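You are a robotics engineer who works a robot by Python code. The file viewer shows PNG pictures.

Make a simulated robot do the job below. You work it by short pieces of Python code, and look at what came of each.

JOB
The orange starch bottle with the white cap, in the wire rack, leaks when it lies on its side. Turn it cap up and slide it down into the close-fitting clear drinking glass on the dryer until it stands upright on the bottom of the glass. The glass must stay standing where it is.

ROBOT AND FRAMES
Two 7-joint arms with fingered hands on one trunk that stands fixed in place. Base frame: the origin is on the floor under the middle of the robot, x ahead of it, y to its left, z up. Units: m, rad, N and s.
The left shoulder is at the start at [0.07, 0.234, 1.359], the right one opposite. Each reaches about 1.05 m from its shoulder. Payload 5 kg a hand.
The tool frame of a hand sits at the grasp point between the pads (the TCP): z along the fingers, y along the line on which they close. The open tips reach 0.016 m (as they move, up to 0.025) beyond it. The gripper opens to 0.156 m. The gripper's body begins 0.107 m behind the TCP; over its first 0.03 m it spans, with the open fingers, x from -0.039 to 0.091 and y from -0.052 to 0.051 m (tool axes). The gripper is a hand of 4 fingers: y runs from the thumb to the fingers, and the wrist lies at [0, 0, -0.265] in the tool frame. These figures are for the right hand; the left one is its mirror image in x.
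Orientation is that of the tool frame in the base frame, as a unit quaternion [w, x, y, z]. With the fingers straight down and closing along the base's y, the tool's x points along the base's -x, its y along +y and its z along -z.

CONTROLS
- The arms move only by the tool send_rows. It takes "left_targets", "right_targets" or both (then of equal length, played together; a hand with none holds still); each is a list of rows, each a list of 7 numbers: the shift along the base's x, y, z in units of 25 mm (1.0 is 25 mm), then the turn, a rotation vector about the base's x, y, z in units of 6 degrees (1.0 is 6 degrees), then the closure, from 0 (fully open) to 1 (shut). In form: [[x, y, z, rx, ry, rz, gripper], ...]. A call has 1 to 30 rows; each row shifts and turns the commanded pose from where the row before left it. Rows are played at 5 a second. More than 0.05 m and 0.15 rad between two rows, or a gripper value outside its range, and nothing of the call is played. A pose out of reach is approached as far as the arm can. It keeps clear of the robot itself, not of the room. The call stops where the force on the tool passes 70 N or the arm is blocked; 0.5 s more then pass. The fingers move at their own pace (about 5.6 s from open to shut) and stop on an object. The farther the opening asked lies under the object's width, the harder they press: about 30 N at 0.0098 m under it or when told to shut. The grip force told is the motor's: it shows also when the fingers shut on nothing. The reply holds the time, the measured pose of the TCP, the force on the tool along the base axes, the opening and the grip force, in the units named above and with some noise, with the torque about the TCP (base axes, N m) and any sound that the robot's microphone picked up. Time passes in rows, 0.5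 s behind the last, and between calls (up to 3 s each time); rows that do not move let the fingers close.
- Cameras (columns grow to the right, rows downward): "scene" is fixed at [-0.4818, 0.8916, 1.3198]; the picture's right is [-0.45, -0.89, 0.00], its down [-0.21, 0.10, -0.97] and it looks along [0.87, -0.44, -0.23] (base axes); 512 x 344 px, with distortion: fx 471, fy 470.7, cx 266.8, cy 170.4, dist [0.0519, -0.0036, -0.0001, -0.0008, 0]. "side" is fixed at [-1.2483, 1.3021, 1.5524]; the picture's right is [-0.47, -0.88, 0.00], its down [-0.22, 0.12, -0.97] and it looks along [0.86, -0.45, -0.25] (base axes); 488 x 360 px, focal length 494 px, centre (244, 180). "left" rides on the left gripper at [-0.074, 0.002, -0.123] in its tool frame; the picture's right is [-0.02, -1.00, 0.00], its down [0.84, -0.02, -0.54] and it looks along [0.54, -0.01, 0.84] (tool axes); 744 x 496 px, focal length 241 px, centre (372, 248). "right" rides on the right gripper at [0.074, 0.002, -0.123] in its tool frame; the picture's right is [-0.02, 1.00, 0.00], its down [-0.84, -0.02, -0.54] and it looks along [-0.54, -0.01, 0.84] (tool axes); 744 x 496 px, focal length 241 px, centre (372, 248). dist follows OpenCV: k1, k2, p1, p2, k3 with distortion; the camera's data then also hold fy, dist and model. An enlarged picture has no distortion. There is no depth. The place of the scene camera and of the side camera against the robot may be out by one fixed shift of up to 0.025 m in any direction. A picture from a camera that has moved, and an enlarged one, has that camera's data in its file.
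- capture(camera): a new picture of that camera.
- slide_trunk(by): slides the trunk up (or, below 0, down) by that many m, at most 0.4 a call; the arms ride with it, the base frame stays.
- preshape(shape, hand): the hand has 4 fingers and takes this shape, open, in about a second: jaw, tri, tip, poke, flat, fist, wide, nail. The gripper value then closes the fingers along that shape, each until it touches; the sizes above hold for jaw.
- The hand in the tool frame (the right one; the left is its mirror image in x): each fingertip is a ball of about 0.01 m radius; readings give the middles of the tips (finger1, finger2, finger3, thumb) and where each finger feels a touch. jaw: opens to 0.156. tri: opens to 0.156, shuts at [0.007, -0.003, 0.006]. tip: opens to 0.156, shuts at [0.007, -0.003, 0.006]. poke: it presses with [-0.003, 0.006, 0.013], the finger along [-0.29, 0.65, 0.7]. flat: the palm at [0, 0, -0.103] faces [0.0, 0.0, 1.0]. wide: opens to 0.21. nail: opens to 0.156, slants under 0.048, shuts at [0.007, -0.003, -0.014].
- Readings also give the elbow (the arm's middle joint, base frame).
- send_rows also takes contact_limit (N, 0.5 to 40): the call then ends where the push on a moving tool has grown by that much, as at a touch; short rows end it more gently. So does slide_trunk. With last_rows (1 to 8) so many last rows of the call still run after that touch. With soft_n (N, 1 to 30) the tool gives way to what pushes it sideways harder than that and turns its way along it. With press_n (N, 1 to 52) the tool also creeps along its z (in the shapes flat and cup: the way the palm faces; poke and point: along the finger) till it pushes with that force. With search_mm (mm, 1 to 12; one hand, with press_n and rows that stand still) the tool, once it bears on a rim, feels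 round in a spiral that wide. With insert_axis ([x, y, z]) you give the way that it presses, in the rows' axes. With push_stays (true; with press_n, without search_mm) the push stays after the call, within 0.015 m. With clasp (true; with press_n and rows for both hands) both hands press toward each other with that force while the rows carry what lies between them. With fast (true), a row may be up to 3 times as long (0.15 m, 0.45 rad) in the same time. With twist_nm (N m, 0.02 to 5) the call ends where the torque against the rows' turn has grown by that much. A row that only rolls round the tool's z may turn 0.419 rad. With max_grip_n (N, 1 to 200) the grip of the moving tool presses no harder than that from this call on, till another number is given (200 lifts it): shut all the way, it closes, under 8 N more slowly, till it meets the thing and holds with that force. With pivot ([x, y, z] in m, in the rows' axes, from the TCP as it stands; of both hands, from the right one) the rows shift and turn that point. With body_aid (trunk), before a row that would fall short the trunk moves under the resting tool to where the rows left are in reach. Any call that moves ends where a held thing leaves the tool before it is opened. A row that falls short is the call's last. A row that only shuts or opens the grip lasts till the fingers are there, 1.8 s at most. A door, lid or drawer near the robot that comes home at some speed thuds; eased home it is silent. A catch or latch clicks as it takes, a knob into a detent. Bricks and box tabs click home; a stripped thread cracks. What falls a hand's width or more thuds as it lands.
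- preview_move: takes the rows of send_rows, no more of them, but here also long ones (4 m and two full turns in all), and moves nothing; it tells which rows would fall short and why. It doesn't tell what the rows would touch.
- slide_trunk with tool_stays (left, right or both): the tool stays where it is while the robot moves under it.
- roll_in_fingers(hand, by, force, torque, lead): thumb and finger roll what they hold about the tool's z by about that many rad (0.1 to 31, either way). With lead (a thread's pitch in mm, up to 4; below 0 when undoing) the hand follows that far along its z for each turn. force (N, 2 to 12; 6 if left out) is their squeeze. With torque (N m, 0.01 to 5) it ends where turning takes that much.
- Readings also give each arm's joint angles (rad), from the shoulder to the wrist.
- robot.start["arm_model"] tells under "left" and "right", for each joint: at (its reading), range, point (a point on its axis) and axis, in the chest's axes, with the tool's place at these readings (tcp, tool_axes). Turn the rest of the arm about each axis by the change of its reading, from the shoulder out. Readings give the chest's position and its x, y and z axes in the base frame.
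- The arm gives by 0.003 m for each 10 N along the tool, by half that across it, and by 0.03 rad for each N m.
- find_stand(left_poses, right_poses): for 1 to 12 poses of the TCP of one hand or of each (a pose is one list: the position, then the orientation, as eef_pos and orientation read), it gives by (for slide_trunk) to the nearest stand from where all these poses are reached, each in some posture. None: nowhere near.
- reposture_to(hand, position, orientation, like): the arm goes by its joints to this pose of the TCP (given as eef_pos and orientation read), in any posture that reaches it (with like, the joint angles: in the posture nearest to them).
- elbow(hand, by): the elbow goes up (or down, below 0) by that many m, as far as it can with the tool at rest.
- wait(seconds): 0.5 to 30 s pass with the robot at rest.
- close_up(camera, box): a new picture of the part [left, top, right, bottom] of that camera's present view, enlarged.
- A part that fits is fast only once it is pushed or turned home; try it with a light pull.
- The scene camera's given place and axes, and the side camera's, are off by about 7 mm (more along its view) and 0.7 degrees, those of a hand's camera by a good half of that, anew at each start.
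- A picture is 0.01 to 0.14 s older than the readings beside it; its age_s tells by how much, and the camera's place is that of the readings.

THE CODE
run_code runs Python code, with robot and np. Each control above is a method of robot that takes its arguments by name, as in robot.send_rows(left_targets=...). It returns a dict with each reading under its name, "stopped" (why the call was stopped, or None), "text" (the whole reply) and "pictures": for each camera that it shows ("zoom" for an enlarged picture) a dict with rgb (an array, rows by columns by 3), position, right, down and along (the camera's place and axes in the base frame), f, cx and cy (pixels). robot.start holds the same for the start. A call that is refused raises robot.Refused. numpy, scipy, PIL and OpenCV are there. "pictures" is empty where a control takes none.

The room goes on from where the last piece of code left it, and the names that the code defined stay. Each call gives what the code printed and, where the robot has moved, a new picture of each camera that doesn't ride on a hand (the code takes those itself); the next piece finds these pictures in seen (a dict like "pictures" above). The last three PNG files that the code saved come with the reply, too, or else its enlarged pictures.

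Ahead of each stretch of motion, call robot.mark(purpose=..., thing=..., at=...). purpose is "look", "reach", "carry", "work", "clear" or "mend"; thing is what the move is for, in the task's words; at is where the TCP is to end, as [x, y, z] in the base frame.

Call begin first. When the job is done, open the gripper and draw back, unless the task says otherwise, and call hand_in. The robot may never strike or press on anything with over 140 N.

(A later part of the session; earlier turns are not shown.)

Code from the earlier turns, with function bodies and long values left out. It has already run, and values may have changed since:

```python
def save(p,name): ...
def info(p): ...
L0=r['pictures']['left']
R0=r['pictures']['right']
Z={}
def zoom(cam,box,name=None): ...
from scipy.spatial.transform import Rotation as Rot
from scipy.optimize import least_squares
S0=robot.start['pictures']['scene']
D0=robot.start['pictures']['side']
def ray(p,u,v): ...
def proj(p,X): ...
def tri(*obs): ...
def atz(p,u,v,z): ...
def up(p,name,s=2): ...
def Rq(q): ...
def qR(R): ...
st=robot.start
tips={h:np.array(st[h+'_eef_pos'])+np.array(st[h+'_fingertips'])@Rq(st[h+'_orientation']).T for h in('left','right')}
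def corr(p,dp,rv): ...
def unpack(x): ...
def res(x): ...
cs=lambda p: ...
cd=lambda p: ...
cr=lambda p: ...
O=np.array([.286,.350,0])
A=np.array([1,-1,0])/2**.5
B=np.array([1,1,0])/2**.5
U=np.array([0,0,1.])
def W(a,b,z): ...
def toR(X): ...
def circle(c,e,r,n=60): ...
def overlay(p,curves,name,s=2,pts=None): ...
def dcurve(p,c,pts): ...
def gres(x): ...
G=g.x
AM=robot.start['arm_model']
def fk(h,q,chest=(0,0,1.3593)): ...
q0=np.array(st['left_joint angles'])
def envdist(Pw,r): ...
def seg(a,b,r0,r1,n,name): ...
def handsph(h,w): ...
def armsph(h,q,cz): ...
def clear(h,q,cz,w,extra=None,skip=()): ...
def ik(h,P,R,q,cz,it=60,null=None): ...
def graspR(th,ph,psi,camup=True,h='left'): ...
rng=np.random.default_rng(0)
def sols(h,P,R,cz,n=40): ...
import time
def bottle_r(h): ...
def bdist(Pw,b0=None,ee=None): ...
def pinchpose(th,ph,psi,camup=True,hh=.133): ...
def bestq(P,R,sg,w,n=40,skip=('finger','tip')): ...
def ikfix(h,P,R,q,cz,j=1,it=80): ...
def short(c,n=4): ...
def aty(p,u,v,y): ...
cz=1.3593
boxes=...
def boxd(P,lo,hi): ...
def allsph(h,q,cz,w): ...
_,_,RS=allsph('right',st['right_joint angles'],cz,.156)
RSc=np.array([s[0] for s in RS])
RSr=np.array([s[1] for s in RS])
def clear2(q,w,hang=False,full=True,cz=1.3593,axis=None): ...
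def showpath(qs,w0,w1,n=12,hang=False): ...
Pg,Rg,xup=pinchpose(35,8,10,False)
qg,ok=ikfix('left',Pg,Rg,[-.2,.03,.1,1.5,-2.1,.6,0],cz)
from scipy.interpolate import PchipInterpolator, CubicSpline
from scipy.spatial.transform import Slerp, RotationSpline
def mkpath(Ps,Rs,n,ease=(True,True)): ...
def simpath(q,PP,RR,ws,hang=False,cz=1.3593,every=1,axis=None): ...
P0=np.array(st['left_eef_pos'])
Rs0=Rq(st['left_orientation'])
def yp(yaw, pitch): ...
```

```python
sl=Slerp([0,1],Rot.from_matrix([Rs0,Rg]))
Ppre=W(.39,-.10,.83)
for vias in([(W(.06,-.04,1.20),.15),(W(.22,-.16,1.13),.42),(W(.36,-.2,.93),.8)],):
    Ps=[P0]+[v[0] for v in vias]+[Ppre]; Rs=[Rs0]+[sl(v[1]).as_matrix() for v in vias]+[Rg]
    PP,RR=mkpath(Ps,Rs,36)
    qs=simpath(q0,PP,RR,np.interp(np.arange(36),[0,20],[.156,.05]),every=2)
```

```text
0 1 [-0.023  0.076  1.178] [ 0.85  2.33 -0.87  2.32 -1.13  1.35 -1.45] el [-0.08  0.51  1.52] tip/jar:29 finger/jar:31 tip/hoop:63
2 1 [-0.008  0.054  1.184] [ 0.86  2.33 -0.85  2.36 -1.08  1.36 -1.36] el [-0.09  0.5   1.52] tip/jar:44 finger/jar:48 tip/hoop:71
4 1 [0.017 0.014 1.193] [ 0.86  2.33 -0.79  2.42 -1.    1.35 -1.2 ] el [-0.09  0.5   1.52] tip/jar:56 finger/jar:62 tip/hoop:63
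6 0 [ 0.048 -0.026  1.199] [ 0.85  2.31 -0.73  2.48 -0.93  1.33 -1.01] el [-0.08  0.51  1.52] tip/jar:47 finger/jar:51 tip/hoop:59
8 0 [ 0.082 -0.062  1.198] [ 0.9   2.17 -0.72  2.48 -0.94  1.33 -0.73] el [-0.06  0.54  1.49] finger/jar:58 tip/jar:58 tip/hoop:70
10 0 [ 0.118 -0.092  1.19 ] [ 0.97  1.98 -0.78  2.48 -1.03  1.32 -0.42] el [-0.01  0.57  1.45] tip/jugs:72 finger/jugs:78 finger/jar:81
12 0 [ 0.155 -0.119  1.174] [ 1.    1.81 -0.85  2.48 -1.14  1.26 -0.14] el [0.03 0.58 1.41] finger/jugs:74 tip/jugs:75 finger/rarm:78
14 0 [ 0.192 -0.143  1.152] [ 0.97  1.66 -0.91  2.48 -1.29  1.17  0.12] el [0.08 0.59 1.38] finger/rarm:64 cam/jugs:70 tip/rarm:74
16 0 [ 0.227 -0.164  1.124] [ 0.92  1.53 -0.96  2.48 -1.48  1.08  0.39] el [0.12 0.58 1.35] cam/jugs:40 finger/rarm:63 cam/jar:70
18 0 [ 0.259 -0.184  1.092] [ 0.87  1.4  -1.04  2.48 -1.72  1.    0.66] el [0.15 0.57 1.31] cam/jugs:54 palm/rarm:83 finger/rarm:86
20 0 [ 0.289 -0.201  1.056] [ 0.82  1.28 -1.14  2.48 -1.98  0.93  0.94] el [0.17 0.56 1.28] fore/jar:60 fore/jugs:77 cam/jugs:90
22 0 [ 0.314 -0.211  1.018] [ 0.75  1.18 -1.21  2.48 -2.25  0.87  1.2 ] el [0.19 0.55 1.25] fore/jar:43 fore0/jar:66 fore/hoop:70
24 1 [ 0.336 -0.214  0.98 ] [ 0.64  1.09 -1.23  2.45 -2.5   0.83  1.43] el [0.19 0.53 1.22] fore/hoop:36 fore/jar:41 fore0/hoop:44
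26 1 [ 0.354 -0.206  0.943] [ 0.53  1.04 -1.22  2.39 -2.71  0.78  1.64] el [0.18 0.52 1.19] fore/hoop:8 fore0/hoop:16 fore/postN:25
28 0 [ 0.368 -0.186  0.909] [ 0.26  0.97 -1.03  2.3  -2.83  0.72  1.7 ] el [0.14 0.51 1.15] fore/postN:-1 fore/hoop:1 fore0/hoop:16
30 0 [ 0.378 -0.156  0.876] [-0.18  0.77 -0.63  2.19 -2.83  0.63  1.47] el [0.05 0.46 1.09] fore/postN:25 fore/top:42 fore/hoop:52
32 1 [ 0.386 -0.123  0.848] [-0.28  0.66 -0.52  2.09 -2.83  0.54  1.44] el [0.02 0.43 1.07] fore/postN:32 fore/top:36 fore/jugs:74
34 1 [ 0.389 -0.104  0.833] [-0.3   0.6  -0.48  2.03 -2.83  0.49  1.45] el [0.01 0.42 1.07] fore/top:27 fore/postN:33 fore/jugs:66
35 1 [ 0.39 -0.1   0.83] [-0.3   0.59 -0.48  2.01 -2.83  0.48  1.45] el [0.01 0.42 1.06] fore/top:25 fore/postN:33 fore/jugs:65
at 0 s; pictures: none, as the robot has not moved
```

```python
Ppre=W(.385,-.09,.83)
qp,ok=ikfix('left',Ppre,Rg,[-.2,.08,.1,1.5,-2.1,.6,0],cz); print(ok,qp)
print('entry'); PP,RR=mkpath([Ppre,W(.375,.03,.79),Pg-.02*Rg[:,2],Pg],[Rg]*4,12); simpath(qp,PP,RR,.05,every=2)
for Pv,sv in[(W(.2,-.125,1.2),.45),(W(.22,-.15,1.17),.5),(W(.23,-.17,1.15),.6)]:
    print(toR(Pv))
    PP,RR=mkpath([P0,W(.07,-.03,1.22),Pv],[Rs0,sl(sv*.42).as_matrix(),sl(sv).as_matrix()],20)
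    qs=simpath(q0,PP,RR,np.interp(np.arange(20),[0,19],[.156,.05]),every=3)
    showpath([qs[-1],qp],.05,.05,8)
```

```text
True [-0.5587  0.08   -0.1391  1.9565 -2.4563  0.5886  0.5334]
entry
0 1 [ 0.384 -0.086  0.829] [-0.55  0.09 -0.13  1.95 -2.45  0.59  0.53] el [-0.09  0.26  1.04] elbow/chest:42 fore/top:49 palm/top:64
2 1 [ 0.381 -0.063  0.823] [-0.51  0.12 -0.12  1.91 -2.39  0.59  0.51] el [-0.07  0.27  1.04] fore/top:34 wrist/top:44 palm/top:52
4 1 [ 0.377 -0.023  0.812] [-0.45  0.18 -0.09  1.83 -2.28  0.59  0.47] el [-0.05  0.29  1.03] wrist/top:6 fore/top:20 fore/postN:40
6 1 [0.375 0.024 0.793] [-0.36  0.23 -0.08  1.71 -2.15  0.58  0.39] el [-0.02  0.31  1.03] wrist/top:-19 fore/postN:6 tip/rail:21
8 1 [0.382 0.062 0.77 ] [-0.26  0.25 -0.09  1.56 -2.03  0.56  0.29] el [0.01 0.32 1.02] fore/postN:-11 wrist/top:2 finger/rail:10
10 1 [0.398 0.069 0.756] [-0.2   0.23 -0.11  1.48 -2.02  0.54  0.25] el [0.03 0.31 1.02] fore/postN:-7 finger/rail:6 cam/iron:12
11 1 [0.403 0.069 0.753] [-0.19  0.23 -0.11  1.46 -2.02  0.54  0.25] el [0.04 0.31 1.02] fore/postN:-5 finger/rail:5 cam/iron:13
[ 0.2   -0.125  1.2  ]
0 1 [-0.023  0.077  1.178] [ 0.85  2.33 -0.87  2.32 -1.13  1.35 -1.45] el [-0.08  0.51  1.52] tip/jar:28 finger/jar:30 tip/hoop:63
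3 1 [-0.     0.048  1.192] [ 0.85  2.32 -0.82  2.35 -1.05  1.37 -1.31] el [-0.08  0.51  1.52] tip/jar:45 finger/jar:53 tip/hoop:71
6 1 [0.039 0.002 1.211] [ 0.84  2.31 -0.73  2.41 -0.92  1.36 -1.07] el [-0.08  0.51  1.52] tip/jar:40 finger/jar:53 tip/hoop:71
9 1 [ 0.08  -0.039  1.221] [ 0.81  2.28 -0.66  2.46 -0.81  1.3  -0.83] el [-0.07  0.51  1.53] tip/jar:62 finger/jar:64 tip/hoop:82
12 0 [ 0.123 -0.074  1.219] [ 0.81  2.17 -0.63  2.48 -0.81  1.21 -0.51] el [-0.04  0.53  1.5 ] tip/jugs:79 finger/jugs:90 finger/jar:95
15 0 [ 0.169 -0.105  1.209] [ 0.91  1.92 -0.73  2.48 -0.97  1.16 -0.09] el [0.   0.57 1.44] finger/rarm:73 tip/rarm:76 tip/jugs:76
18 0 [ 0.197 -0.123  1.201] [ 1.03  1.79 -0.86  2.48 -1.1   1.12  0.16] el [0.04 0.58 1.4 ] finger/rarm:58 tip/rarm:64 tip/jugs:76
19 0 [ 0.2   -0.125  1.2  ] [ 1.06  1.77 -0.89  2.48 -1.12  1.12  0.19] el [0.04 0.58 1.4 ] finger/rarm:58 tip/rarm:64 tip/jugs:77
0.00 [ 0.209 -0.083  1.209] z [ 0.47 -0.21 -0.86] el [-0.34 -0.01  1.4 ] dev 0.00 finger/rarm:58 tip/rarm:64 tip/jugs:77
0.14 [ 0.269 -0.093  1.175] z [ 0.52 -0.26 -0.81] el [-0.29  0.04  1.35] dev 0.04 finger/rarm:30 palm/rarm:53 cam/jugs:54
0.29 [ 0.331 -0.111  1.147] z [ 0.62 -0.32 -0.72] el [-0.24  0.06  1.28] dev 0.09 cam/jugs:20 palm/rarm:21 cam/rarm:25
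0.43 [ 0.388 -0.125  1.123] z [ 0.73 -0.34 -0.6 ] el [-0.21  0.04  1.19] dev 0.13 fore/jar:3 finger/rarm:6 cam/rarm:23
0.57 [ 0.432 -0.123  1.091] z [ 0.83 -0.3  -0.48] el [-0.2  -0.02  1.11] dev 0.16 fore/jugs:-29 fore/hoop:-27 fore0/hoop:-9
0.71 [ 0.454 -0.105  1.036] z [ 0.89 -0.18 -0.41] el [-0.19 -0.11  1.05] dev 0.15 fore/postN:-17 fore/jugs:-13 fore/hoop:8
0.86 [ 0.442 -0.086  0.947] z [ 0.9  -0.01 -0.44] el [-0.2  -0.22  1.03] dev 0.10 fore/top:-12 finger/top:11 palm/top:19
1.00 [ 0.385 -0.09   0.83 ] z [ 0.81  0.15 -0.57] el [-0.2  -0.33  1.04] dev 0.00 elbow/chest:40 fore/top:52 palm/top:67
[ 0.22 -0.15  1.17]
0 1 [-0.023  0.077  1.179] [ 0.85  2.33 -0.87  2.32 -1.13  1.35 -1.45] el [-0.08  0.51  1.52] tip/jar:28 finger/jar:31 tip/hoop:63
3 1 [0.001 0.047 1.194] [ 0.85  2.32 -0.82  2.35 -1.04  1.37 -1.29] el [-0.08  0.51  1.52] tip/jar:46 finger/jar:54 tip/hoop:72
6 1 [ 0.043 -0.002  1.214] [ 0.85  2.32 -0.74  2.41 -0.89  1.35 -1.03] el [-0.08  0.51  1.52] tip/jar:41 finger/jar:54 tip/hoop:71
9 1 [ 0.088 -0.047  1.22 ] [ 0.82  2.3  -0.68  2.48 -0.78  1.26 -0.77] el [-0.07  0.51  1.53] finger/jar:73 tip/jar:74 tip/jugs:84
12 0 [ 0.136 -0.087  1.209] [ 0.92  2.07 -0.76  2.48 -0.89  1.2  -0.34] el [-0.04  0.55  1.47] tip/jugs:68 finger/jugs:78 finger/rarm:92
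15 0 [ 0.186 -0.125  1.187] [ 1.09  1.85 -0.97  2.48 -1.11  1.1   0.09] el [0.02 0.58 1.41] finger/rarm:52 tip/jugs:56 tip/rarm:57
18 0 [ 0.217 -0.148  1.172] [ 1.17  1.73 -1.1   2.48 -1.26  1.02  0.36] el [0.05 0.58 1.38] finger/rarm:36 tip/rarm:43 finger/jugs:48
19 0 [ 0.22 -0.15  1.17] [ 1.2   1.72 -1.13  2.48 -1.28  1.02  0.39] el [0.06 0.59 1.38] finger/rarm:37 tip/rarm:44 finger/jugs:48
0.00 [ 0.233 -0.073  1.177] z [ 0.53 -0.17 -0.83] el [-0.33  0.    1.38] dev 0.00 finger/rarm:37 tip/rarm:44 finger/jugs:48
0.14 [ 0.289 -0.094  1.144] z [ 0.56 -0.22 -0.8 ] el [-0.28  0.05  1.34] dev 0.04 cam/jugs:24 finger/rarm:29 palm/rarm:43
0.29 [ 0.348 -0.125  1.122] z [ 0.64 -0.3  -0.71] el [-0.23  0.07  1.27] dev 0.10 cam/jugs:29 cam/rarm:30 palm/rarm:33
0.43 [ 0.403 -0.15   1.108] z [ 0.74 -0.34 -0.58] el [-0.2   0.05  1.19] dev 0.15 fore/jar:-6 finger/rarm:8 fore/jugs:16
0.57 [ 0.447 -0.152  1.087] z [ 0.83 -0.31 -0.46] el [-0.18 -0.01  1.11] dev 0.18 fore/hoop:-31 fore0/hoop:-24 fore/postN:-10
0.71 [ 0.469 -0.129  1.042] z [ 0.9  -0.19 -0.39] el [-0.18 -0.11  1.05] dev 0.17 fore/postN:-7 fore/jugs:7 fore0/postN:8
0.86 [ 0.454 -0.098  0.955] z [ 0.91 -0.01 -0.42] el [-0.19 -0.22  1.03] dev 0.11 fore/top:-2 finger/top:21 fore/jugs:30
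1.00 [ 0.385 -0.09   0.83 ] z [ 0.81  0.15 -0.57] el [-0.2  -0.33  1.04] dev 0.00 elbow/chest:40 fore/top:52 palm/top:67
[ 0.23 -0.17  1.15]
0 1 [-0.023  0.077  1.179] [ 0.85  2.33 -0.87  2.32 -1.13  1.35 -1.45] el [-0.08  0.51  1.52] tip/jar:28 finger/jar:31 tip/hoop:64
3 1 [0.003 0.046 1.195] [ 0.85  2.33 -0.83  2.34 -1.02  1.37 -1.27] el [-0.08  0.51  1.52] tip/jar:45 finger/jar:54 tip/hoop:72
6 1 [ 0.046 -0.004  1.216] [ 0.86  2.33 -0.77  2.41 -0.85  1.33 -0.99] el [-0.09  0.5   1.52] tip/jar:45 finger/jar:56 tip/hoop:70
9 0 [ 0.092 -0.052  1.219] [ 0.88  2.31 -0.77  2.48 -0.76  1.22 -0.68] el [-0.08  0.51  1.52] tip/jugs:74 finger/jar:78 tip/jar:79
12 0 [ 0.142 -0.098  1.202] [ 1.19  2.06 -1.05  2.48 -0.96  1.18 -0.18] el [-0.05  0.56  1.43] tip/jugs:45 finger/jugs:60 tip/jar:81
15 0 [ 0.195 -0.141  1.173] [ 1.51  1.94 -1.46  2.48 -1.22  1.04  0.26] el [-0.02  0.57  1.37] tip/jugs:2 finger/jugs:10 finger/jar:39
18 0 [ 0.226 -0.167  1.152] [ 1.63  1.87 -1.68  2.48 -1.43  0.92  0.55] el [-0.    0.58  1.35] finger/jugs:-18 tip/jugs:-10 finger/jar:20
19 0 [ 0.23 -0.17  1.15] [ 1.65  1.86 -1.72  2.48 -1.46  0.91  0.59] el [0.   0.58 1.35] finger/jugs:-19 tip/jugs:-9 finger/jar:20
0.00 [ 0.221 -0.018  1.139] z [ 0.61 -0.05 -0.79] el [-0.36 -0.04  1.35] dev 0.00 finger/jugs:-19 tip/jugs:-9 finger/jar:20
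0.14 [ 0.263 -0.037  1.094] z [ 0.56 -0.08 -0.83] el [-0.3   0.03  1.36] dev 0.02 finger/jugs:-1 palm/jugs:8 cam/jar:13
0.29 [ 0.324 -0.089  1.063] z [ 0.59 -0.17 -0.79] el [-0.24  0.07  1.31] dev 0.07 cam/jugs:8 palm/rarm:31 palm/jugs:39
0.43 [ 0.389 -0.152  1.053] z [ 0.68 -0.28 -0.68] el [-0.19  0.07  1.23] dev 0.15 fore/jar:-0 fore/jugs:9 fore/rarm:24
0.57 [ 0.447 -0.191  1.058] z [ 0.79 -0.33 -0.52] el [-0.16  0.02  1.14] dev 0.21 fore0/hoop:-28 fore/hoop:-25 fore0/postN:-1
0.71 [ 0.485 -0.179  1.045] z [ 0.88 -0.25 -0.39] el [-0.16 -0.07  1.06] dev 0.22 fore0/postN:-14 fore/postN:-12 fore0/top:12
0.86 [ 0.476 -0.127  0.972] z [ 0.92 -0.06 -0.4 ] el [-0.18 -0.2   1.03] dev 0.16 fore/top:15 fore/jugs:44 finger/top:48
1.00 [ 0.385 -0.09   0.83 ] z [ 0.81  0.15 -0.57] el [-0.2  -0.33  1.04] dev 0.00 elbow/chest:40 fore/top:52 palm/top:67
at 0 s; pictures: none, as the robot has not moved
```

```python
m=AM['left']; PT=np.array(m['point']);AX=np.array(m['axis']);AX/=np.linalg.norm(AX,axis=1)[:,None];AT=np.array(m['at']);RG=np.array(m['range'])
def fkN(Q,cz):
    N=len(Q);R=np.tile(np.eye(3),(N,1,1));t=np.zeros((N,3));t[:,2]=cz;ps=[];axs=[]
    for i in range(7):
        ps.append(R@PT[i]+t);axs.append(R@AX[i])
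        a=AX[i];K=np.array([[0,-a[2],a[1]],[a[2],0,-a[0]],[-a[1],a[0],0]]);d=(Q[:,i]-AT[i])[:,None,None]
        Ri=np.eye(3)+np.sin(d)*K+(1-np.cos(d))*(K@K)
        t=np.einsum('nij,nj->ni',R,PT[i]-Ri@PT[i])+t;R=R@Ri
    return R@np.array(m['tcp'])+t,R@np.array(m['tool_axes']).T,ps,axs
HS={}
RSk=[i for i,s in enumerate(RS) if s[2] not in('upper',)][::2]
def clearN(Q,cz,w,hang=False):
    P,R,p,ax=fkN(Q,cz);f=-ax[4];end=p[4]+f*((p[5]-p[4])*f).sum(1)[:,None]
    S=seg(p[4],end,.057,.044,7,0)+seg(p[3],p[4],.06,.06,3,0)[1:2]+seg(p[3]-.03*ax[3],p[3]+.03*ax[3],.068,.068,2,0)+[(p[5],.055,0),(p[5]+.03*R[:,:,2],.047,0)]
    if hang:
        pin=P+R@np.array([-.022,0,.01]);S+=seg(pin-.045*U,pin-.112*U,.035,.045,3,0)
    if w not in HS:
        h=handsph('left',w);h=h[:-3][::2]+h[-3:];HS[w]=(np.array([s[0] for s in h]),np.array([s[1] for s in h]))
    hc,hr=HS[w]
    c=np.concatenate([np.stack([s[0] for s in S],1),P[:,None]+np.einsum('nij,kj->nki',R,hc)],1);r=np.r_[[s[1] for s in S],hr]
    N,K,_=c.shape;cf=c.reshape(-1,3);rf=np.tile(r,N)
    d=np.min(list(envdist(cf,rf).values()),0)
    d=np.minimum(d,(np.linalg.norm(cf[:,None]-(RSc[RSk]+[0,0,cz-1.3593]),axis=2)-RSr[RSk]).min(1)-rf)
    d=np.minimum(d,np.minimum(np.minimum(boxd(cf,(-.1,-.15,cz-.2),(.125,.15,cz+.095)),boxd(cf,(-.25,-.1,0),(-.1,.1,cz+.08))),boxd(cf,(-.05,-.07,cz),(.14,.07,cz+.33)))-rf)
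    return d.reshape(N,K).min(1),P,R
from scipy.optimize import minimize
def optvia(qa,qb,cz,w,hang=False,seeds=6,marg=.06,init=None,extra=None):
    s=np.linspace(0,1,17)[1:,None]
    def path(v): return np.vstack([qa+(v-qa)*s,v+(qb-v)*s])
    def rs(v):
        Q=path(v);d,P,R=clearN(Q,cz,w,hang)
        r=[np.maximum(marg-d,0)*30,np.linalg.norm(np.diff(P,axis=0),axis=1)*2,.08*(v-qa),.08*(qb-v)]
        if extra: r.append(extra(Q,P,R))
        return np.concatenate(r)
    best=None
    for k in range(seeds):
        v0=np.clip(((qa+qb)/2 if init is None else init)+rng.normal(0,.5,7)*(k>0),RG[:,0]+.11,RG[:,1]-.11)
        o=least_squares(rs,v0,bounds=(RG[:,0]+.1,RG[:,1]-.1),diff_step=1e-3,max_nfev=40)
        if best is None or o.cost<best.cost: best=o
    d,P,R=clearN(path(best.x),cz,w,hang)
    print('via',np.round(best.x,2),'cost %.2f'%best.cost,'len %.2f'%np.linalg.norm(np.diff(P,axis=0),axis=1).sum(),'clear',np.round(d*1000).astype(int))
    return best.x
t0=time.time()
Rpre,_=graspR(27,8,15,False);Ppre=W(.39,-.07,.80)
VV={}
for c in(1.3593,1.45):
    qp,ok=ikfix('left',Ppre,Rpre,[-.2,.05,.1,1.5,-2.1,.6,0],c);print(c,ok,qp)
    VV[c]=(optvia(q0,qp,c,.156),qp)
print(time.time()-t0)
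showpath([q0,*VV[1.3593]],.156,.156,8)
```

```text
1.3593 True [-0.5436  0.05   -0.1636  1.7474 -1.9774  0.3462  0.0568]
via [ 0.11  2.45 -2.23  2.    0.37  1.91 -2.46] cost 0.53 len 1.50 clear [ 47  57  49  56  66  69  81  99 115 122 129 144 166 197 233 275 195 148 144 165 157 117  70  50  60  78  79  88  97  90  81  49]
1.45 True [-0.4421  0.05   -0.2769  1.4456 -1.2633  0.2196 -0.6629]
via [ 0.13  0.7  -0.87  2.41 -2.    1.91  1.63] cost 1.86 len 1.26 clear [64 54 57 61 51 31 27 42 68 77 78 75 78 71 60 45 57 58 60 59 61 65 70 76 68 59 59 47 45 35 60 50]
11.814074277877808
0.00 [-0.024  0.08   1.178] z [ 0.  0. -1.] el [-0.37 -0.15  1.52] dev 0.00 tip/jar:26 finger/jar:29 tip/hoop:61
0.14 [-0.057  0.008  1.14 ] z [ 0.01 -0.41 -0.91] el [-0.36 -0.14  1.53] dev 0.06 cam/jar:53 tip/hoop:60 finger/jar:62
0.29 [-0.081 -0.051  1.133] z [ 0.13 -0.7  -0.7 ] el [-0.35 -0.13  1.55] dev 0.10 cam/jar:65 cam/hoop:68 finger/hoop:86
0.43 [-0.099 -0.086  1.144] z [ 0.33 -0.83 -0.44] el [-0.34 -0.13  1.56] dev 0.12 cam/hoop:78 finger/hoop:100 tip/hoop:109
0.57 [-0.119 -0.096  1.159] z [ 0.58 -0.79 -0.22] el [-0.33 -0.12  1.57] dev 0.11 finger/hoop:116 tip/hoop:118 cam/hoop:126
0.71 [-0.152 -0.088  1.171] z [ 0.8  -0.59 -0.11] el [-0.31 -0.11  1.59] dev 0.09 tip/hoop:134 finger/hoop:144 tip/postN:150
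0.86 [-0.204 -0.073  1.182] z [ 0.95 -0.29 -0.12] el [-0.3 -0.1  1.6] dev 0.05 tip/hoop:187 tip/postN:204 finger/hoop:206
1.00 [-0.275 -0.064  1.202] z [ 0.97  0.03 -0.23] el [-0.28 -0.1   1.61] dev 0.00 tip/hoop:275 tip/chest:285 tip/postN:286
0.00 [-0.275 -0.064  1.202] z [ 0.97  0.03 -0.23] el [-0.28 -0.1   1.61] dev 0.00 tip/hoop:275 tip/chest:285 tip/postN:286
0.14 [-0.202 -0.151  1.082] z [ 0.84 -0.55 -0.06] el [-0.31 -0.02  1.51] dev 0.11 tip/postN:141 tip/hoop:152 finger/postN:156
0.29 [-0.147 -0.254  0.994] z [ 0.49 -0.87  0.09] el [-0.32  0.01  1.39] dev 0.22 tip/chest:157 finger/chest:173 finger/postN:174
0.43 [-0.064 -0.337  0.911] z [ 0.22 -0.98  0.02] el [-0.32  0.    1.27] dev 0.30 tip/chest:66 wrist/postN:75 finger/chest:87
0.57 [ 0.08  -0.381  0.848] z [ 0.26 -0.95 -0.18] el [-0.3  -0.05  1.17] dev 0.34 tip/chest:61 wrist/postN:63 finger/chest:75
0.71 [ 0.257 -0.35   0.826] z [ 0.56 -0.75 -0.34] el [-0.28 -0.13  1.09] dev 0.29 fore/postN:82 fore/top:105 wrist/top:105
0.86 [ 0.385 -0.23   0.826] z [ 0.86 -0.33 -0.4 ] el [-0.24 -0.23  1.05] dev 0.16 wrist/top:92 fore/postN:103 fore/top:123
1.00 [ 0.39 -0.07  0.8 ] z [ 0.87  0.21 -0.45] el [-0.19 -0.34  1.04] dev 0.00 elbow/chest:28 tip/rail:50 finger/rail:58
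at 0 s; pictures: none, as the robot has not moved
```

```python
def opttraj(qa,qb,cz,w,init,hang=False,K=4,N=30,marg=.055,extra=None,nfev=60):
    tk=np.linspace(0,1,K+2);ts=np.linspace(0,1,N+1)
    I=np.array(init);v0=np.stack([np.interp(tk[1:-1],np.linspace(0,1,len(I)),I[:,j]) for j in range(7)],1)
    def path(v): return CubicSpline(tk,np.vstack([qa,v.reshape(K,7),qb]),bc_type='natural')(ts)
    def rs(v):
        Q=path(v);d,P,R=clearN(Q,cz,w,hang)
        r=[np.maximum(marg-d,0)*20,np.diff(P,axis=0).ravel()*3,np.diff(R,axis=0).ravel()*.5,.4*np.diff(Q,axis=0).ravel(),3*np.maximum(Q-RG[:,1]+.12,0).ravel(),3*np.maximum(RG[:,0]+.12-Q,0).ravel()]
        if extra: r.append(extra(Q,P,R))
        return np.concatenate(r)
    o=least_squares(rs,v0.ravel(),max_nfev=nfev); Q=path(o.x); print('cost',o.cost); return Q
def showQ(Q,w,hang=False,cz=1.3593,every=2):
    for i,q in enumerate(Q):
        if i%every: continue
        P,R,p,_=fk('left',q,(0,0,cz));print(i,np.round(toR(P),3),'z',np.round(toR(O+R[:,2]),2),np.round(q,2),'el',np.round(p[3],2),short(clear2(q,w,hang,cz=cz),2))
Rpre,_=graspR(33,8,12,False);Ppre=W(.39,-.08,.80)
qp,ok=ikfix('left',Ppre,Rpre,[-.2,.05,.1,1.5,-2.1,.6,0],cz)
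t0=time.time();Qa=opttraj(q0,qp,cz,.09,[q0,[.4,1.2,-.8,2.35,-2,1.6,.5],qp]);print(time.time()-t0);showQ(Qa,.09)
```

```text
cost 1.1268743454143677
4.133515357971191
0 [-0.024  0.08   1.178] z [ 0.  0. -1.] [ 0.85  2.33 -0.87  2.31 -1.14  1.35 -1.46] el [-0.08  0.51  1.52] tip/jar:4 finger/jar:13
2 [ 0.002 -0.004  1.19 ] z [-0.08 -0.21 -0.97] [ 0.87  2.15 -0.8   2.36 -1.05  1.59 -1.18] el [-0.05  0.54  1.49] tip/hoop:53 tip/jar:56
4 [ 0.007 -0.063  1.211] z [-0.19 -0.33 -0.92] [ 0.89  1.99 -0.74  2.4  -0.98  1.78 -0.9 ] el [-0.01  0.56  1.46] tip/hoop:80 finger/jar:93
6 [ 0.014 -0.09   1.225] z [-0.25 -0.37 -0.89] [ 0.9   1.84 -0.71  2.4  -0.95  1.89 -0.61] el [0.03 0.58 1.42] tip/chest:106 tip/hoop:109
8 [ 0.044 -0.093  1.22 ] z [-0.21 -0.39 -0.9 ] [ 0.9   1.7  -0.72  2.37 -0.97  1.88 -0.31] el [0.07 0.58 1.39] tip/hoop:112 cam/jar:114
10 [ 0.09  -0.09   1.196] z [-0.12 -0.4  -0.91] [ 0.86  1.58 -0.72  2.33 -1.05  1.79 -0.02] el [0.1  0.58 1.37] finger/jugs:92 cam/jar:94
12 [ 0.135 -0.092  1.157] z [-0.02 -0.38 -0.93] [ 0.74  1.47 -0.68  2.32 -1.19  1.67  0.23] el [0.13 0.58 1.34] finger/jugs:60 cam/jar:65
14 [ 0.166 -0.112  1.11 ] z [ 0.06 -0.34 -0.94] [ 0.51  1.37 -0.55  2.37 -1.38  1.57  0.42] el [0.14 0.57 1.3 ] cam/jugs:53 cam/jar:55
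16 [ 0.192 -0.145  1.065] z [ 0.18 -0.31 -0.93] [ 0.21  1.24 -0.39  2.44 -1.62  1.48  0.54] el [0.13 0.56 1.24] fore/jar:59 cam/jugs:67
18 [ 0.224 -0.181  1.027] z [ 0.34 -0.32 -0.88] [-0.1   1.06 -0.25  2.49 -1.88  1.37  0.59] el [0.08 0.54 1.18] fore/jar:50 fore/hoop:57
20 [ 0.263 -0.208  0.991] z [ 0.52 -0.31 -0.79] [-0.39  0.8  -0.2   2.48 -2.14  1.23  0.58] el [0.01 0.48 1.12] fore/postN:43 fore/hoop:44
22 [ 0.295 -0.218  0.948] z [ 0.66 -0.24 -0.72] [-0.61  0.53 -0.19  2.43 -2.36  1.07  0.52] el [-0.08  0.4   1.09] fore/postN:65 fore/hoop:82
24 [ 0.317 -0.213  0.901] z [ 0.72 -0.13 -0.68] [-0.73  0.29 -0.2   2.32 -2.5   0.91  0.45] el [-0.13  0.33  1.09] fore/top:84 fore/chest:92
26 [ 0.34  -0.19   0.859] z [ 0.77 -0.03 -0.64] [-0.73  0.15 -0.2   2.18 -2.51  0.76  0.41] el [-0.14  0.28  1.08] elbow/chest:63 fore0/chest:84
28 [ 0.365 -0.145  0.825] z [ 0.8   0.07 -0.59] [-0.66  0.08 -0.17  2.01 -2.44  0.62  0.39] el [-0.12  0.26  1.06] elbow/chest:40 fore0/chest:66
30 [ 0.39 -0.08  0.8 ] z [ 0.82  0.17 -0.54] [-0.54  0.05 -0.14  1.83 -2.32  0.49  0.38] el [-0.08  0.25  1.04] elbow/chest:29 tip/rail:43
at 0 s; pictures: none, as the robot has not moved
```

```python
def rows_from(P,R,PP,RR,gs):
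    rows=[]
    for p,r,g in zip(PP,RR,np.broadcast_to(gs,len(PP))):
        rv=Rot.from_matrix(r@R.T).as_rotvec(); rows.append([*((p-P)/.025).tolist(),*(rv/np.radians(6)).tolist(),float(g)]); P,R=p,r
    return rows
PA,RA,_,_=fkN(Qa,cz); RA=Rot.from_matrix(RA).as_matrix()
ks=[3,8,12,15]
PP,RR=mkpath([P0,W(.012,-.03,1.2),W(.07,-.08,1.205),PA[12],PA[15]],[Rs0,RA[3],RA[9],RA[12],RA[15]],22)
ws=np.interp(np.arange(22),[2,21],[.156,.056])
qs=simpath(q0,PP,RR,ws,every=2)
showpath([qs[-1],qp],.056,.056,10)
rows=rows_from(P0,Rs0,PP,RR,1-ws/.156);print(np.linalg.norm(np.array(rows)[:,3:6],axis=1).max()*.1047)
print(robot.preview_move(left_targets=rows)['text'])
print(robot.preview_move(left_targets=rows_from(P0,Rs0,PA[1:],RA[1:],.5))['text'])
simpath(q0,PA[1:],RA[1:],.06,every=2);
```

```text
0 1 [-0.024  0.076  1.178] [ 0.85  2.32 -0.87  2.32 -1.13  1.36 -1.45] el [-0.08  0.51  1.52] tip/jar:30 finger/jar:32 tip/hoop:62
2 1 [-0.018  0.052  1.182] [ 0.82  2.31 -0.82  2.33 -1.09  1.41 -1.4 ] el [-0.07  0.51  1.52] tip/jar:53 finger/jar:53 tip/hoop:77
4 1 [-0.005  0.011  1.191] [ 0.76  2.26 -0.74  2.35 -1.01  1.5  -1.31] el [-0.06  0.52  1.53] tip/hoop:69 finger/jar:74 tip/jar:75
6 1 [ 0.011 -0.027  1.199] [ 0.67  2.2  -0.63  2.37 -0.93  1.57 -1.15] el [-0.03  0.53  1.53] tip/hoop:66 finger/jar:67 tip/jar:68
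8 1 [ 0.03  -0.056  1.207] [ 0.53  2.15 -0.48  2.37 -0.86  1.6  -0.89] el [0.01 0.54 1.53] tip/hoop:74 finger/jar:81 tip/jar:84
10 1 [ 0.054 -0.074  1.208] [ 0.36  2.13 -0.32  2.36 -0.79  1.56 -0.62] el [0.04 0.54 1.54] tip/hoop:90 finger/jar:100 cam/jar:100
12 1 [ 0.084 -0.083  1.199] [ 0.21  2.16 -0.2   2.35 -0.74  1.46 -0.4 ] el [0.06 0.53 1.55] finger/jugs:90 cam/jar:93 tip/hoop:101
14 1 [ 0.116 -0.087  1.177] [ 0.09  2.19 -0.14  2.35 -0.72  1.31 -0.24] el [0.08 0.52 1.56] finger/jugs:68 cam/jar:77 tip/jugs:87
16 1 [ 0.144 -0.097  1.146] [-0.02  2.21 -0.09  2.39 -0.74  1.12 -0.11] el [0.11 0.52 1.57] cam/jar:59 finger/jugs:60 cam/jugs:71
18 1 [ 0.166 -0.114  1.111] [-0.13  2.25 -0.05  2.43 -0.78  0.92  0.01] el [0.13 0.51 1.57] cam/jugs:54 cam/jar:56 palm/jugs:61
20 1 [ 0.176 -0.125  1.09 ] [-0.21  2.29 -0.02  2.45 -0.8   0.8   0.08] el [0.15 0.5  1.58] cam/jugs:54 palm/jugs:64 cam/jar:64
21 1 [ 0.179 -0.127  1.086] [-0.23  2.29 -0.01  2.46 -0.81  0.78  0.09] el [0.15 0.5  1.58] cam/jugs:55 palm/jugs:65 cam/jar:67
0.00 [ 0.179 -0.128  1.086] z [ 0.12 -0.32 -0.94] el [-0.2   0.01  1.58] dev 0.00 cam/jugs:55 palm/jugs:65 cam/jar:67
0.11 [ 0.219 -0.099  1.082] z [ 0.31 -0.33 -0.89] el [-0.24  0.04  1.51] dev 0.04 cam/jugs:26 palm/jugs:32 cam/jar:39
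0.22 [ 0.253 -0.067  1.071] z [ 0.48 -0.31 -0.82] el [-0.27  0.05  1.42] dev 0.07 palm/jugs:-1 cam/jugs:11 finger/jugs:11
0.33 [ 0.278 -0.035  1.051] z [ 0.62 -0.27 -0.74] el [-0.3   0.03  1.34] dev 0.10 palm/jugs:-29 finger/jugs:-18 cam/jar:-9
0.44 [ 0.297 -0.008  1.02 ] z [ 0.73 -0.2  -0.66] el [-0.31  0.    1.26] dev 0.12 fore/jar:-60 palm/jugs:-42 finger/jugs:-41
0.56 [0.312 0.008 0.98 ] z [ 0.8  -0.11 -0.59] el [-0.31 -0.05  1.18] dev 0.12 fore/jar:-64 finger/jugs:-51 fore/hoop:-43
0.67 [0.324 0.011 0.932] z [ 0.84 -0.02 -0.55] el [-0.3  -0.11  1.12] dev 0.11 palm/top:-44 fore/jar:-38 finger/top:-30
0.78 [ 0.339 -0.003  0.882] z [ 0.85  0.06 -0.53] el [-0.27 -0.18  1.08] dev 0.09 fore/top:-52 wrist/top:-38 fore/postN:-37
0.89 [ 0.36  -0.034  0.836] z [ 0.84  0.13 -0.53] el [-0.24 -0.26  1.05] dev 0.05 wrist/top:10 fore/top:13 fore/postN:26
1.00 [ 0.39 -0.08  0.8 ] z [ 0.82  0.17 -0.54] el [-0.19 -0.33  1.04] dev 0.00 elbow/chest:29 tip/rail:49 finger/rail:56
0.11375650786824462
every row is in reach
left fingertips at the last pose, as now bent (base frame): [[0.251, 0.188, 1.073], [0.233, 0.151, 1.088], [0.392, 0.075, 1.089], [0.41, 0.112, 1.074]]
every row is in reach
left fingertips at the last pose, as now bent (base frame): [[0.448, -0.045, 0.767], [0.463, -0.064, 0.803], [0.572, 0.073, 0.827], [0.556, 0.092, 0.791]]
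0 1 [-0.007  0.036  1.182] [ 0.8   2.28 -0.8   2.34 -1.06  1.43 -1.35] el [-0.07  0.51  1.52] tip/jar:36 finger/jar:44 tip/hoop:48
2 1 [ 0.006 -0.038  1.201] [ 0.7   2.22 -0.65  2.39 -0.92  1.58 -1.14] el [-0.04  0.53  1.53] tip/hoop:63 finger/jar:70 tip/jar:73
4 1 [ 0.008 -0.08   1.22 ] [ 0.59  2.19 -0.5   2.42 -0.82  1.66 -0.94] el [-0.01  0.53  1.53] tip/hoop:100 finger/jar:111 finger/hoop:112
6 1 [ 0.026 -0.093  1.225] [ 0.47  2.19 -0.38  2.41 -0.76  1.64 -0.74] el [0.01 0.53 1.55] tip/chest:113 tip/hoop:115 cam/jar:119
8 1 [ 0.066 -0.091  1.21 ] [ 0.31  2.2  -0.27  2.39 -0.72  1.5  -0.51] el [0.04 0.52 1.56] cam/jar:106 tip/hoop:113 finger/jugs:117
10 1 [ 0.114 -0.089  1.179] [ 0.12  2.23 -0.17  2.37 -0.7   1.29 -0.28] el [0.08 0.52 1.57] finger/jugs:74 cam/jar:79 tip/jugs:95
12 1 [ 0.152 -0.1    1.134] [-0.06  2.28 -0.08  2.4  -0.71  1.04 -0.1 ] el [0.12 0.5  1.58] cam/jar:55 finger/jugs:60 cam/jugs:63
14 1 [ 0.179 -0.127  1.086] [-0.22  2.33 -0.03  2.46 -0.76  0.75  0.05] el [0.15 0.49 1.59] cam/jugs:55 palm/jugs:65 cam/jar:67
16 0 [ 0.206 -0.163  1.045] [-0.42  2.33  0.05  2.48 -0.93  0.46  0.27] el [0.2  0.49 1.57] cam/jugs:70 fore/jugs:70 fore/jar:75
18 0 [ 0.243 -0.197  1.01 ] [-0.66  2.45  0.13  2.48 -1.1   0.06  0.56] el [0.26 0.45 1.55] fore/jugs:57 fore/jar:73 cam/top:86
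20 1 [ 0.28  -0.215  0.971] [-0.97  2.54  0.15  2.48 -0.74 -0.4   0.26] el [0.33 0.43 1.5 ] fore/jar:66 fore/hoop:90 fore/postN:94
22 0 [ 0.307 -0.217  0.924] [-1.12  2.54  0.23  2.4  -0.68 -0.71  0.31] el [0.35 0.43 1.46] fore/jar:46 fore/top:78 fore/hoop:80
24 0 [ 0.328 -0.204  0.879] [-1.12  2.54  0.26  2.33 -0.65 -0.93  0.44] el [0.35 0.43 1.46] finger/top:18 tip/top:24 fore/jar:36
26 0 [ 0.352 -0.171  0.841] [-1.12  2.54  0.26  2.25 -0.66 -1.07  0.59] el [0.35 0.43 1.46] finger/jugs2:-15 tip/jugs2:-10 tip/top:5
28 0 [ 0.378 -0.114  0.812] [-1.12  2.54  0.25  2.14 -0.67 -1.16  0.77] el [0.35 0.43 1.46] finger/jugs2:-78 tip/jugs2:-70 palm/jugs:-33
29 0 [ 0.39 -0.08  0.8 ] [-1.12  2.54  0.24  2.08 -0.67 -1.19  0.86] el [0.35 0.43 1.46] finger/jugs2:-110 tip/jugs2:-108 palm/jugs2:-41
at 0 s; pictures: scene, side
```

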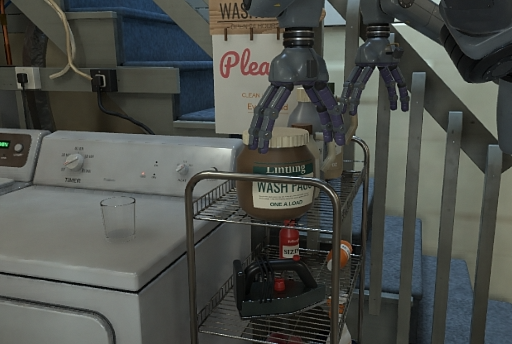

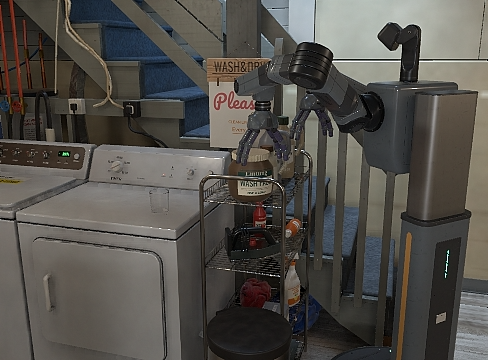

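```python
def tcp_for_pinch(pin,R): return np.array(pin)-R@np.array([-.022,0,.01])
Rex=yp(-30,5);Pex=tcp_for_pinch(W(.39,-.08,.90),Rex)
qex,ok=ikfix('left',Pex,Rex,[-.5,.08,-.1,1.7,-1.5,.5,-.5],cz);print(ok,qex,short(clear2(qex,.03,True)))
def lev(Q,P,R): return np.r_[R[:,2,1]*1.0,np.diff(R[:,2,2])*1.5]
for c in(1.3593,1.53):
  for yaw,pit in[(20,45)]:
    Rf=yp(yaw,pit);Pf=tcp_for_pinch([G[0],G[1],1.19],Rf)
    L=sols('left',Pf,Rf,c,80);L=[q for q in L if q[5]>0 and q[4]<0]
    L.sort(key=lambda q:np.linalg.norm(q-qex)-20*min(.07,clear2(q,.03,True,False,c)))
    qf=L[0];print(c,qf,short(clear2(qf,.03,True,cz=c)))
    Qb=opttraj(qex,qf,c,.03,[qex,Qa[20],Qa[12],Qa[8]+[.3,0,0,-.2,0,0,0],qf],True,extra=lev);showQ(Qb,.03,True,c)
```

```text
True [-0.6786  0.08   -0.3373  1.9266 -0.7969  0.2725 -0.9629] elbow/chest:35 finger/top:37 fore0/chest:45 tip/top:46
1.3593 [-0.1244  2.2861 -0.6197  1.5309 -0.2815  0.2766  1.0853] bottle/dryer:126 bottle/postB:140 cam/hoop:149 cam/jar:151
cost 0.824176503993161
0 [ 0.382 -0.082  0.923] z [ 0.96  0.26 -0.09] [-0.68  0.08 -0.34  1.93 -0.8   0.27 -0.96] el [-0.13  0.25  1.07] elbow/chest:35 finger/top:37
2 [ 0.379 -0.151  0.991] z [ 0.99  0.09 -0.09] [-0.77  0.17 -0.34  2.11 -1.27  0.33 -0.49] el [-0.15  0.28  1.09] fore0/chest:59 fore/chest:62
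4 [ 0.371 -0.204  1.043] z [ 0.99 -0.07 -0.13] [-0.8   0.27 -0.33  2.27 -1.64  0.42 -0.06] el [-0.15  0.32  1.1 ] wrist/chest:80 fore0/chest:90
6 [ 0.364 -0.221  1.095] z [ 0.96 -0.23 -0.16] [-0.71  0.4  -0.26  2.4  -1.79  0.58  0.32] el [-0.12  0.36  1.09] wrist/chest:72 fore/chest:76
8 [ 0.35 -0.21  1.17] z [ 0.89 -0.42 -0.19] [-0.47  0.56 -0.13  2.47 -1.68  0.83  0.6 ] el [-0.04  0.42  1.08] fore/postN:49 fore/hoop:56
10 [ 0.308 -0.188  1.25 ] z [ 0.76 -0.58 -0.3 ] [-0.18  0.74  0.04  2.47 -1.39  1.12  0.77] el [0.06 0.47 1.1 ] finger/rarm:28 fore/jar:43
12 [ 0.246 -0.146  1.317] z [ 0.63 -0.64 -0.44] [ 0.04  0.93  0.21  2.38 -1.07  1.38  0.81] el [0.11 0.52 1.16] finger/rarm:25 tip/rarm:33
14 [ 0.196 -0.075  1.368] z [ 0.57 -0.64 -0.52] [ 0.11  1.12  0.33  2.2  -0.84  1.55  0.74] el [0.12 0.56 1.22] tip/rarm:73 finger/rarm:74
16 [0.17  0.004 1.407] z [ 0.56 -0.64 -0.53] [ 0.1   1.32  0.38  1.97 -0.68  1.64  0.59] el [0.11 0.58 1.29] bottle/jugs:63 bottle/jar:78
18 [0.169 0.071 1.43 ] z [ 0.58 -0.6  -0.55] [ 0.1   1.55  0.29  1.77 -0.55  1.63  0.43] el [0.1  0.58 1.36] bottle/jugs:82 bottle/jar:83
20 [0.179 0.126 1.439] z [ 0.62 -0.51 -0.6 ] [ 0.19  1.79  0.06  1.67 -0.42  1.55  0.31] el [0.09 0.58 1.44] bottle/jugs:88 bottle/jar:91
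22 [0.165 0.198 1.431] z [ 0.69 -0.31 -0.66] [ 0.32  2.03 -0.24  1.62 -0.31  1.39  0.27] el [0.05 0.55 1.51] bottle/jar:84 bottle/jugs:86
24 [0.116 0.291 1.408] z [ 0.72 -0.01 -0.7 ] [ 0.37  2.21 -0.5   1.61 -0.24  1.17  0.33] el [0.03 0.53 1.55] bottle/jar:62 bottle/jugs:94
26 [0.066 0.386 1.361] z [ 0.63  0.27 -0.73] [ 0.3   2.29 -0.62  1.59 -0.22  0.9   0.51] el [0.03 0.51 1.58] bottle/jar:82 bottle/hoop:109
28 [0.03  0.468 1.293] z [ 0.47  0.48 -0.74] [ 0.11  2.31 -0.65  1.56 -0.24  0.6   0.78] el [0.07 0.51 1.58] bottle/postB:103 bottle/hoop:108
30 [0.001 0.53  1.213] z [ 0.3   0.64 -0.71] [-0.12  2.29 -0.62  1.53 -0.28  0.28  1.09] el [0.12 0.51 1.57] bottle/dryer:126 bottle/postB:140
1.53 [-0.1618  1.0965  0.385   1.3738 -2.069   0.8746  1.5687] bottle/dryer:126 bottle/postB:140 cam/hoop:149 cam/jar:151
cost 0.6285802611754149
0 [ 0.382 -0.082  1.093] z [ 0.96  0.26 -0.09] [-0.68  0.08 -0.34  1.93 -0.8   0.27 -0.96] el [-0.13  0.25  1.24] elbow/chest:35 bottle/top:42
2 [ 0.373 -0.125  1.113] z [ 0.99  0.04 -0.13] [-0.68  0.27 -0.32  1.99 -1.14  0.36 -0.52] el [-0.12  0.32  1.24] tip/rarm:58 finger/rarm:72
4 [ 0.357 -0.164  1.119] z [ 0.95 -0.18 -0.24] [-0.64  0.47 -0.3   2.06 -1.41  0.48 -0.11] el [-0.09  0.38  1.26] tip/rarm:65 finger/rarm:67
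6 [ 0.342 -0.176  1.138] z [ 0.86 -0.37 -0.35] [-0.52  0.66 -0.28  2.13 -1.55  0.65  0.2 ] el [-0.04  0.44  1.27] finger/rarm:63 tip/rarm:65
8 [ 0.327 -0.164  1.195] z [ 0.73 -0.51 -0.46] [-0.32  0.86 -0.25  2.2  -1.51  0.87  0.41] el [0.03 0.5  1.3 ] palm/rarm:45 finger/rarm:51
10 [ 0.295 -0.15   1.27 ] z [ 0.55 -0.6  -0.59] [-0.05  1.06 -0.25  2.25 -1.36  1.12  0.51] el [0.09 0.54 1.35] finger/rarm:-14 palm/rarm:27
12 [ 0.25  -0.129  1.332] z [ 0.38 -0.59 -0.72] [ 0.24  1.25 -0.3   2.27 -1.18  1.32  0.52] el [0.13 0.56 1.42] finger/rarm:14 tip/rarm:22
14 [ 0.212 -0.09   1.371] z [ 0.27 -0.52 -0.81] [ 0.5   1.42 -0.41  2.24 -1.05  1.45  0.48] el [0.13 0.58 1.49] finger/rarm:34 tip/rarm:55
16 [ 0.19  -0.027  1.397] z [ 0.27 -0.45 -0.85] [ 0.69  1.55 -0.54  2.15 -0.98  1.51  0.41] el [0.11 0.58 1.53] bottle/jugs:62 finger/rarm:70
18 [0.174 0.059 1.417] z [ 0.34 -0.38 -0.86] [ 0.8   1.63 -0.63  1.99 -0.96  1.53  0.37] el [0.09 0.59 1.55] bottle/jar:73 bottle/jugs:74
20 [0.158 0.162 1.426] z [ 0.42 -0.28 -0.86] [ 0.8   1.63 -0.62  1.79 -1.    1.52  0.4 ] el [0.09 0.59 1.55] bottle/jar:83 bottle/jugs:89
22 [0.14  0.265 1.415] z [ 0.49 -0.15 -0.86] [ 0.7   1.58 -0.52  1.57 -1.09  1.49  0.49] el [0.1  0.58 1.54] bottle/jar:71 bottle/jugs:89
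24 [0.125 0.355 1.375] z [ 0.5  -0.   -0.86] [ 0.54  1.48 -0.36  1.41 -1.26  1.41  0.67] el [0.12 0.58 1.51] bottle/jar:68 bottle/jugs:75
26 [0.111 0.425 1.315] z [ 0.48  0.19 -0.86] [ 0.33  1.37 -0.14  1.34 -1.49  1.27  0.92] el [0.12 0.58 1.47] bottle/jugs:100 bottle/jar:109
28 [0.078 0.483 1.256] z [ 0.42  0.41 -0.81] [ 0.09  1.24  0.11  1.34 -1.77  1.08  1.23] el [0.11 0.57 1.42] bottle/postB:116 bottle/hoop:125
30 [0.001 0.53  1.213] z [ 0.3   0.64 -0.71] [-0.16  1.1   0.38  1.37 -2.07  0.87  1.57] el [0.08 0.55 1.38] bottle/dryer:126 bottle/postB:140
at 0 s; pictures: none, as the robot has not moved
```

```python
def devx(Q,P,R):
    out=[]
    for Pa,Pb,PPs in((PSTART,P[15],P[:16]),(P[15],P[-1],P[16:])):
        u=(Pb-Pa)/np.linalg.norm(Pb-Pa);out.append(np.maximum(np.linalg.norm(np.cross(PPs-Pa,u),axis=1)-.12,0)*10);out.append(np.maximum(min(Pa[2],Pb[2])-.02-PPs[:,2],0)*10)
    return np.concatenate(out)
for Pv,k in[(W(.05,-.09,1.21),8),(W(.10,-.10,1.19),11)]:
    PP,RR=mkpath([P0,W(.008,-.02,1.2),Pv],[Rs0,RA[3],RA[k]],16)
    ws=np.interp(np.arange(16),[0,18],[.156,.052])
    qs=simpath(q0,PP,RR,ws,every=3);PSTART=Pv
    v=optvia(qs[-1],qp,cz,.052,init=Qa[18],seeds=4,extra=devx)
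    showpath([qs[-1],v,qp],.052,.052,7)
```

```text
0 1 [-0.024  0.077  1.178] [ 0.85  2.32 -0.87  2.31 -1.13  1.36 -1.46] el [-0.08  0.51  1.52] tip/jar:28 finger/jar:30 tip/hoop:62
3 1 [-0.016  0.046  1.185] [ 0.8   2.29 -0.8   2.32 -1.07  1.44 -1.38] el [-0.07  0.51  1.52] tip/jar:53 finger/jar:54 tip/hoop:71
6 1 [ 0.    -0.002  1.196] [ 0.71  2.22 -0.69  2.34 -0.97  1.55 -1.24] el [-0.04  0.53  1.53] tip/hoop:64 tip/jar:66 finger/jar:66
9 1 [ 0.02  -0.043  1.204] [ 0.58  2.17 -0.54  2.36 -0.89  1.6  -1.  ] el [-0.01  0.53  1.53] tip/hoop:66 finger/jar:74 tip/jar:76
12 1 [ 0.041 -0.077  1.208] [ 0.42  2.14 -0.37  2.38 -0.81  1.59 -0.71] el [0.02 0.53 1.54] tip/hoop:90 finger/jar:101 finger/hoop:102
15 1 [ 0.05 -0.09  1.21] [ 0.34  2.15 -0.29  2.39 -0.77  1.57 -0.6 ] el [0.04 0.53 1.54] cam/jar:104 tip/hoop:104 finger/hoop:114
via [-0.53  0.18 -0.31  2.41 -2.09  1.48  0.56] cost 3.77 len 0.84 clear [80 62 54 59 63 44 26 23 27 19 24 35 56 75 64 47 55 62 70 77 71 63 58 55 53 52 51 53 57 55 52 50]
0.00 [ 0.05 -0.09  1.21] z [-0.21 -0.39 -0.9 ] el [-0.3  -0.05  1.54] dev 0.00 cam/jar:104 tip/hoop:107 finger/hoop:115
0.17 [ 0.07  -0.117  1.145] z [-0.18 -0.47 -0.87] el [-0.3   0.02  1.44] dev 0.05 cam/jar:55 cam/jugs:77 finger/postN:89
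0.33 [ 0.101 -0.164  1.09 ] z [-0.1  -0.56 -0.83] el [-0.29  0.04  1.32] dev 0.08 fore/jar:56 cam/jugs:71 fore/jugs:73
0.50 [ 0.143 -0.224  1.054] z [ 0.03 -0.65 -0.76] el [-0.28  0.    1.21] dev 0.09 fore/jar:22 fore/jugs:30 fore/hoop:48
0.67 [ 0.194 -0.285  1.042] z [ 0.2  -0.72 -0.66] el [-0.27 -0.07  1.12] dev 0.08 fore/hoop:20 fore/postN:22 fore/jugs:48
0.83 [ 0.252 -0.331  1.051] z [ 0.38 -0.74 -0.55] el [-0.25 -0.18  1.06] dev 0.05 fore/postN:62 finger/chest:72 fore/hoop:79
1.00 [ 0.312 -0.35   1.071] z [ 0.57 -0.7  -0.44] el [-0.21 -0.3   1.04] dev 0.00 fore/chest:44 elbow/chest:71 fore0/chest:80
0.00 [ 0.312 -0.35   1.071] z [ 0.57 -0.7  -0.44] el [-0.21 -0.3   1.04] dev 0.00 fore/chest:44 elbow/chest:71 fore0/chest:80
0.17 [ 0.353 -0.309  1.031] z [ 0.68 -0.58 -0.45] el [-0.21 -0.31  1.04] dev 0.03 elbow/chest:64 fore/chest:67 fore0/chest:90
0.33 [ 0.383 -0.263  0.987] z [ 0.77 -0.45 -0.46] el [-0.2  -0.31  1.04] dev 0.05 elbow/chest:57 fore/top:68 fore/chest:89
0.50 [ 0.402 -0.215  0.941] z [ 0.83 -0.3  -0.48] el [-0.2  -0.32  1.04] dev 0.05 elbow/chest:50 fore/top:55 fore0/chest:85
0.67 [ 0.409 -0.167  0.893] z [ 0.85 -0.14 -0.5 ] el [-0.2  -0.32  1.04] dev 0.04 elbow/chest:43 fore/top:51 wrist/top:72
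0.83 [ 0.405 -0.121  0.846] z [ 0.85  0.02 -0.52] el [-0.19 -0.33  1.04] dev 0.03 elbow/chest:36 fore/top:59 wrist/top:68
1.00 [ 0.39 -0.08  0.8 ] z [ 0.82  0.17 -0.54] el [-0.19 -0.33  1.04] dev 0.00 elbow/chest:29 tip/rail:50 finger/rail:57
0 1 [-0.024  0.076  1.178] [ 0.85  2.32 -0.87  2.32 -1.13  1.36 -1.45] el [-0.08  0.51  1.52] tip/jar:30 finger/jar:32 tip/hoop:62
3 1 [-0.013  0.035  1.189] [ 0.78  2.28 -0.77  2.33 -1.05  1.47 -1.36] el [-0.06  0.51  1.53] tip/jar:65 finger/jar:66 tip/hoop:72
6 1 [ 0.011 -0.024  1.201] [ 0.65  2.19 -0.62  2.35 -0.92  1.58 -1.13] el [-0.02  0.53  1.53] tip/hoop:65 finger/jar:66 tip/jar:67
9 1 [ 0.045 -0.065  1.201] [ 0.5   2.15 -0.47  2.38 -0.83  1.53 -0.76] el [0.01 0.54 1.53] tip/hoop:73 finger/jar:87 finger/hoop:88
12 1 [ 0.083 -0.09   1.194] [ 0.33  2.17 -0.31  2.4  -0.75  1.41 -0.39] el [0.04 0.53 1.55] cam/jar:94 finger/jugs:98 tip/hoop:103
15 1 [ 0.1  -0.1   1.19] [ 0.24  2.19 -0.23  2.41 -0.72  1.34 -0.25] el [0.05 0.52 1.56] finger/jugs:92 cam/jar:94 tip/jugs:109
via [-0.49  0.22 -0.35  2.41 -2.06  1.54  0.11] cost 3.59 len 0.82 clear [75 62 58 66 59 42 27 24 29 20 26 34 53 71 65 48 55 62 69 77 74 66 60 56 53 51 50 52 56 57 53 50]
0.00 [ 0.1  -0.1   1.19] z [-0.07 -0.39 -0.92] el [-0.29 -0.04  1.56] dev 0.00 finger/jugs:93 cam/jar:94 tip/jugs:112
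0.17 [ 0.105 -0.131  1.138] z [-0.05 -0.5  -0.87] el [-0.3   0.02  1.46] dev 0.04 cam/jar:58 cam/jugs:74 palm/jugs:88
0.33 [ 0.122 -0.176  1.092] z [-0.01 -0.59 -0.81] el [-0.3   0.04  1.34] dev 0.07 fore/jar:53 fore/jugs:72 cam/jugs:75
0.50 [ 0.151 -0.232  1.059] z [ 0.08 -0.67 -0.73] el [-0.29  0.    1.22] dev 0.09 fore/jar:25 fore/jugs:35 fore/hoop:52
0.67 [ 0.19  -0.29   1.046] z [ 0.2  -0.74 -0.65] el [-0.28 -0.07  1.13] dev 0.08 fore/hoop:20 fore/postN:24 fore/jugs:52
0.83 [ 0.239 -0.34   1.053] z [ 0.34 -0.77 -0.55] el [-0.25 -0.17  1.06] dev 0.05 fore/postN:59 palm/chest:71 finger/chest:73
1.00 [ 0.295 -0.37   1.075] z [ 0.48 -0.75 -0.45] el [-0.21 -0.28  1.04] dev 0.00 fore/chest:45 finger/chest:66 palm/chest:71
0.00 [ 0.295 -0.37   1.075] z [ 0.48 -0.75 -0.45] el [-0.21 -0.28  1.04] dev 0.00 fore/chest:45 finger/chest:66 palm/chest:71
0.17 [ 0.343 -0.328  1.036] z [ 0.62 -0.64 -0.45] el [-0.21 -0.29  1.04] dev 0.03 fore/chest:67 elbow/chest:74 fore0/chest:93
0.33 [ 0.38  -0.28   0.992] z [ 0.73 -0.5  -0.46] el [-0.2  -0.3   1.04] dev 0.05 elbow/chest:65 fore/top:71 fore/chest:88
0.50 [ 0.402 -0.228  0.945] z [ 0.81 -0.34 -0.48] el [-0.2  -0.31  1.04] dev 0.06 fore/top:56 elbow/chest:56 wrist/top:90
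0.67 [ 0.411 -0.175  0.897] z [ 0.85 -0.17 -0.5 ] el [-0.2  -0.32  1.04] dev 0.05 elbow/chest:47 fore/top:50 wrist/top:73
0.83 [ 0.407 -0.125  0.848] z [ 0.85  0.   -0.52] el [-0.19 -0.32  1.04] dev 0.03 elbow/chest:38 fore/top:58 wrist/top:68
1.00 [ 0.39 -0.08  0.8 ] z [ 0.82  0.17 -0.54] el [-0.19 -0.33  1.04] dev 0.00 elbow/chest:29 tip/rail:50 finger/rail:57
at 0 s; pictures: none, as the robot has not moved
```

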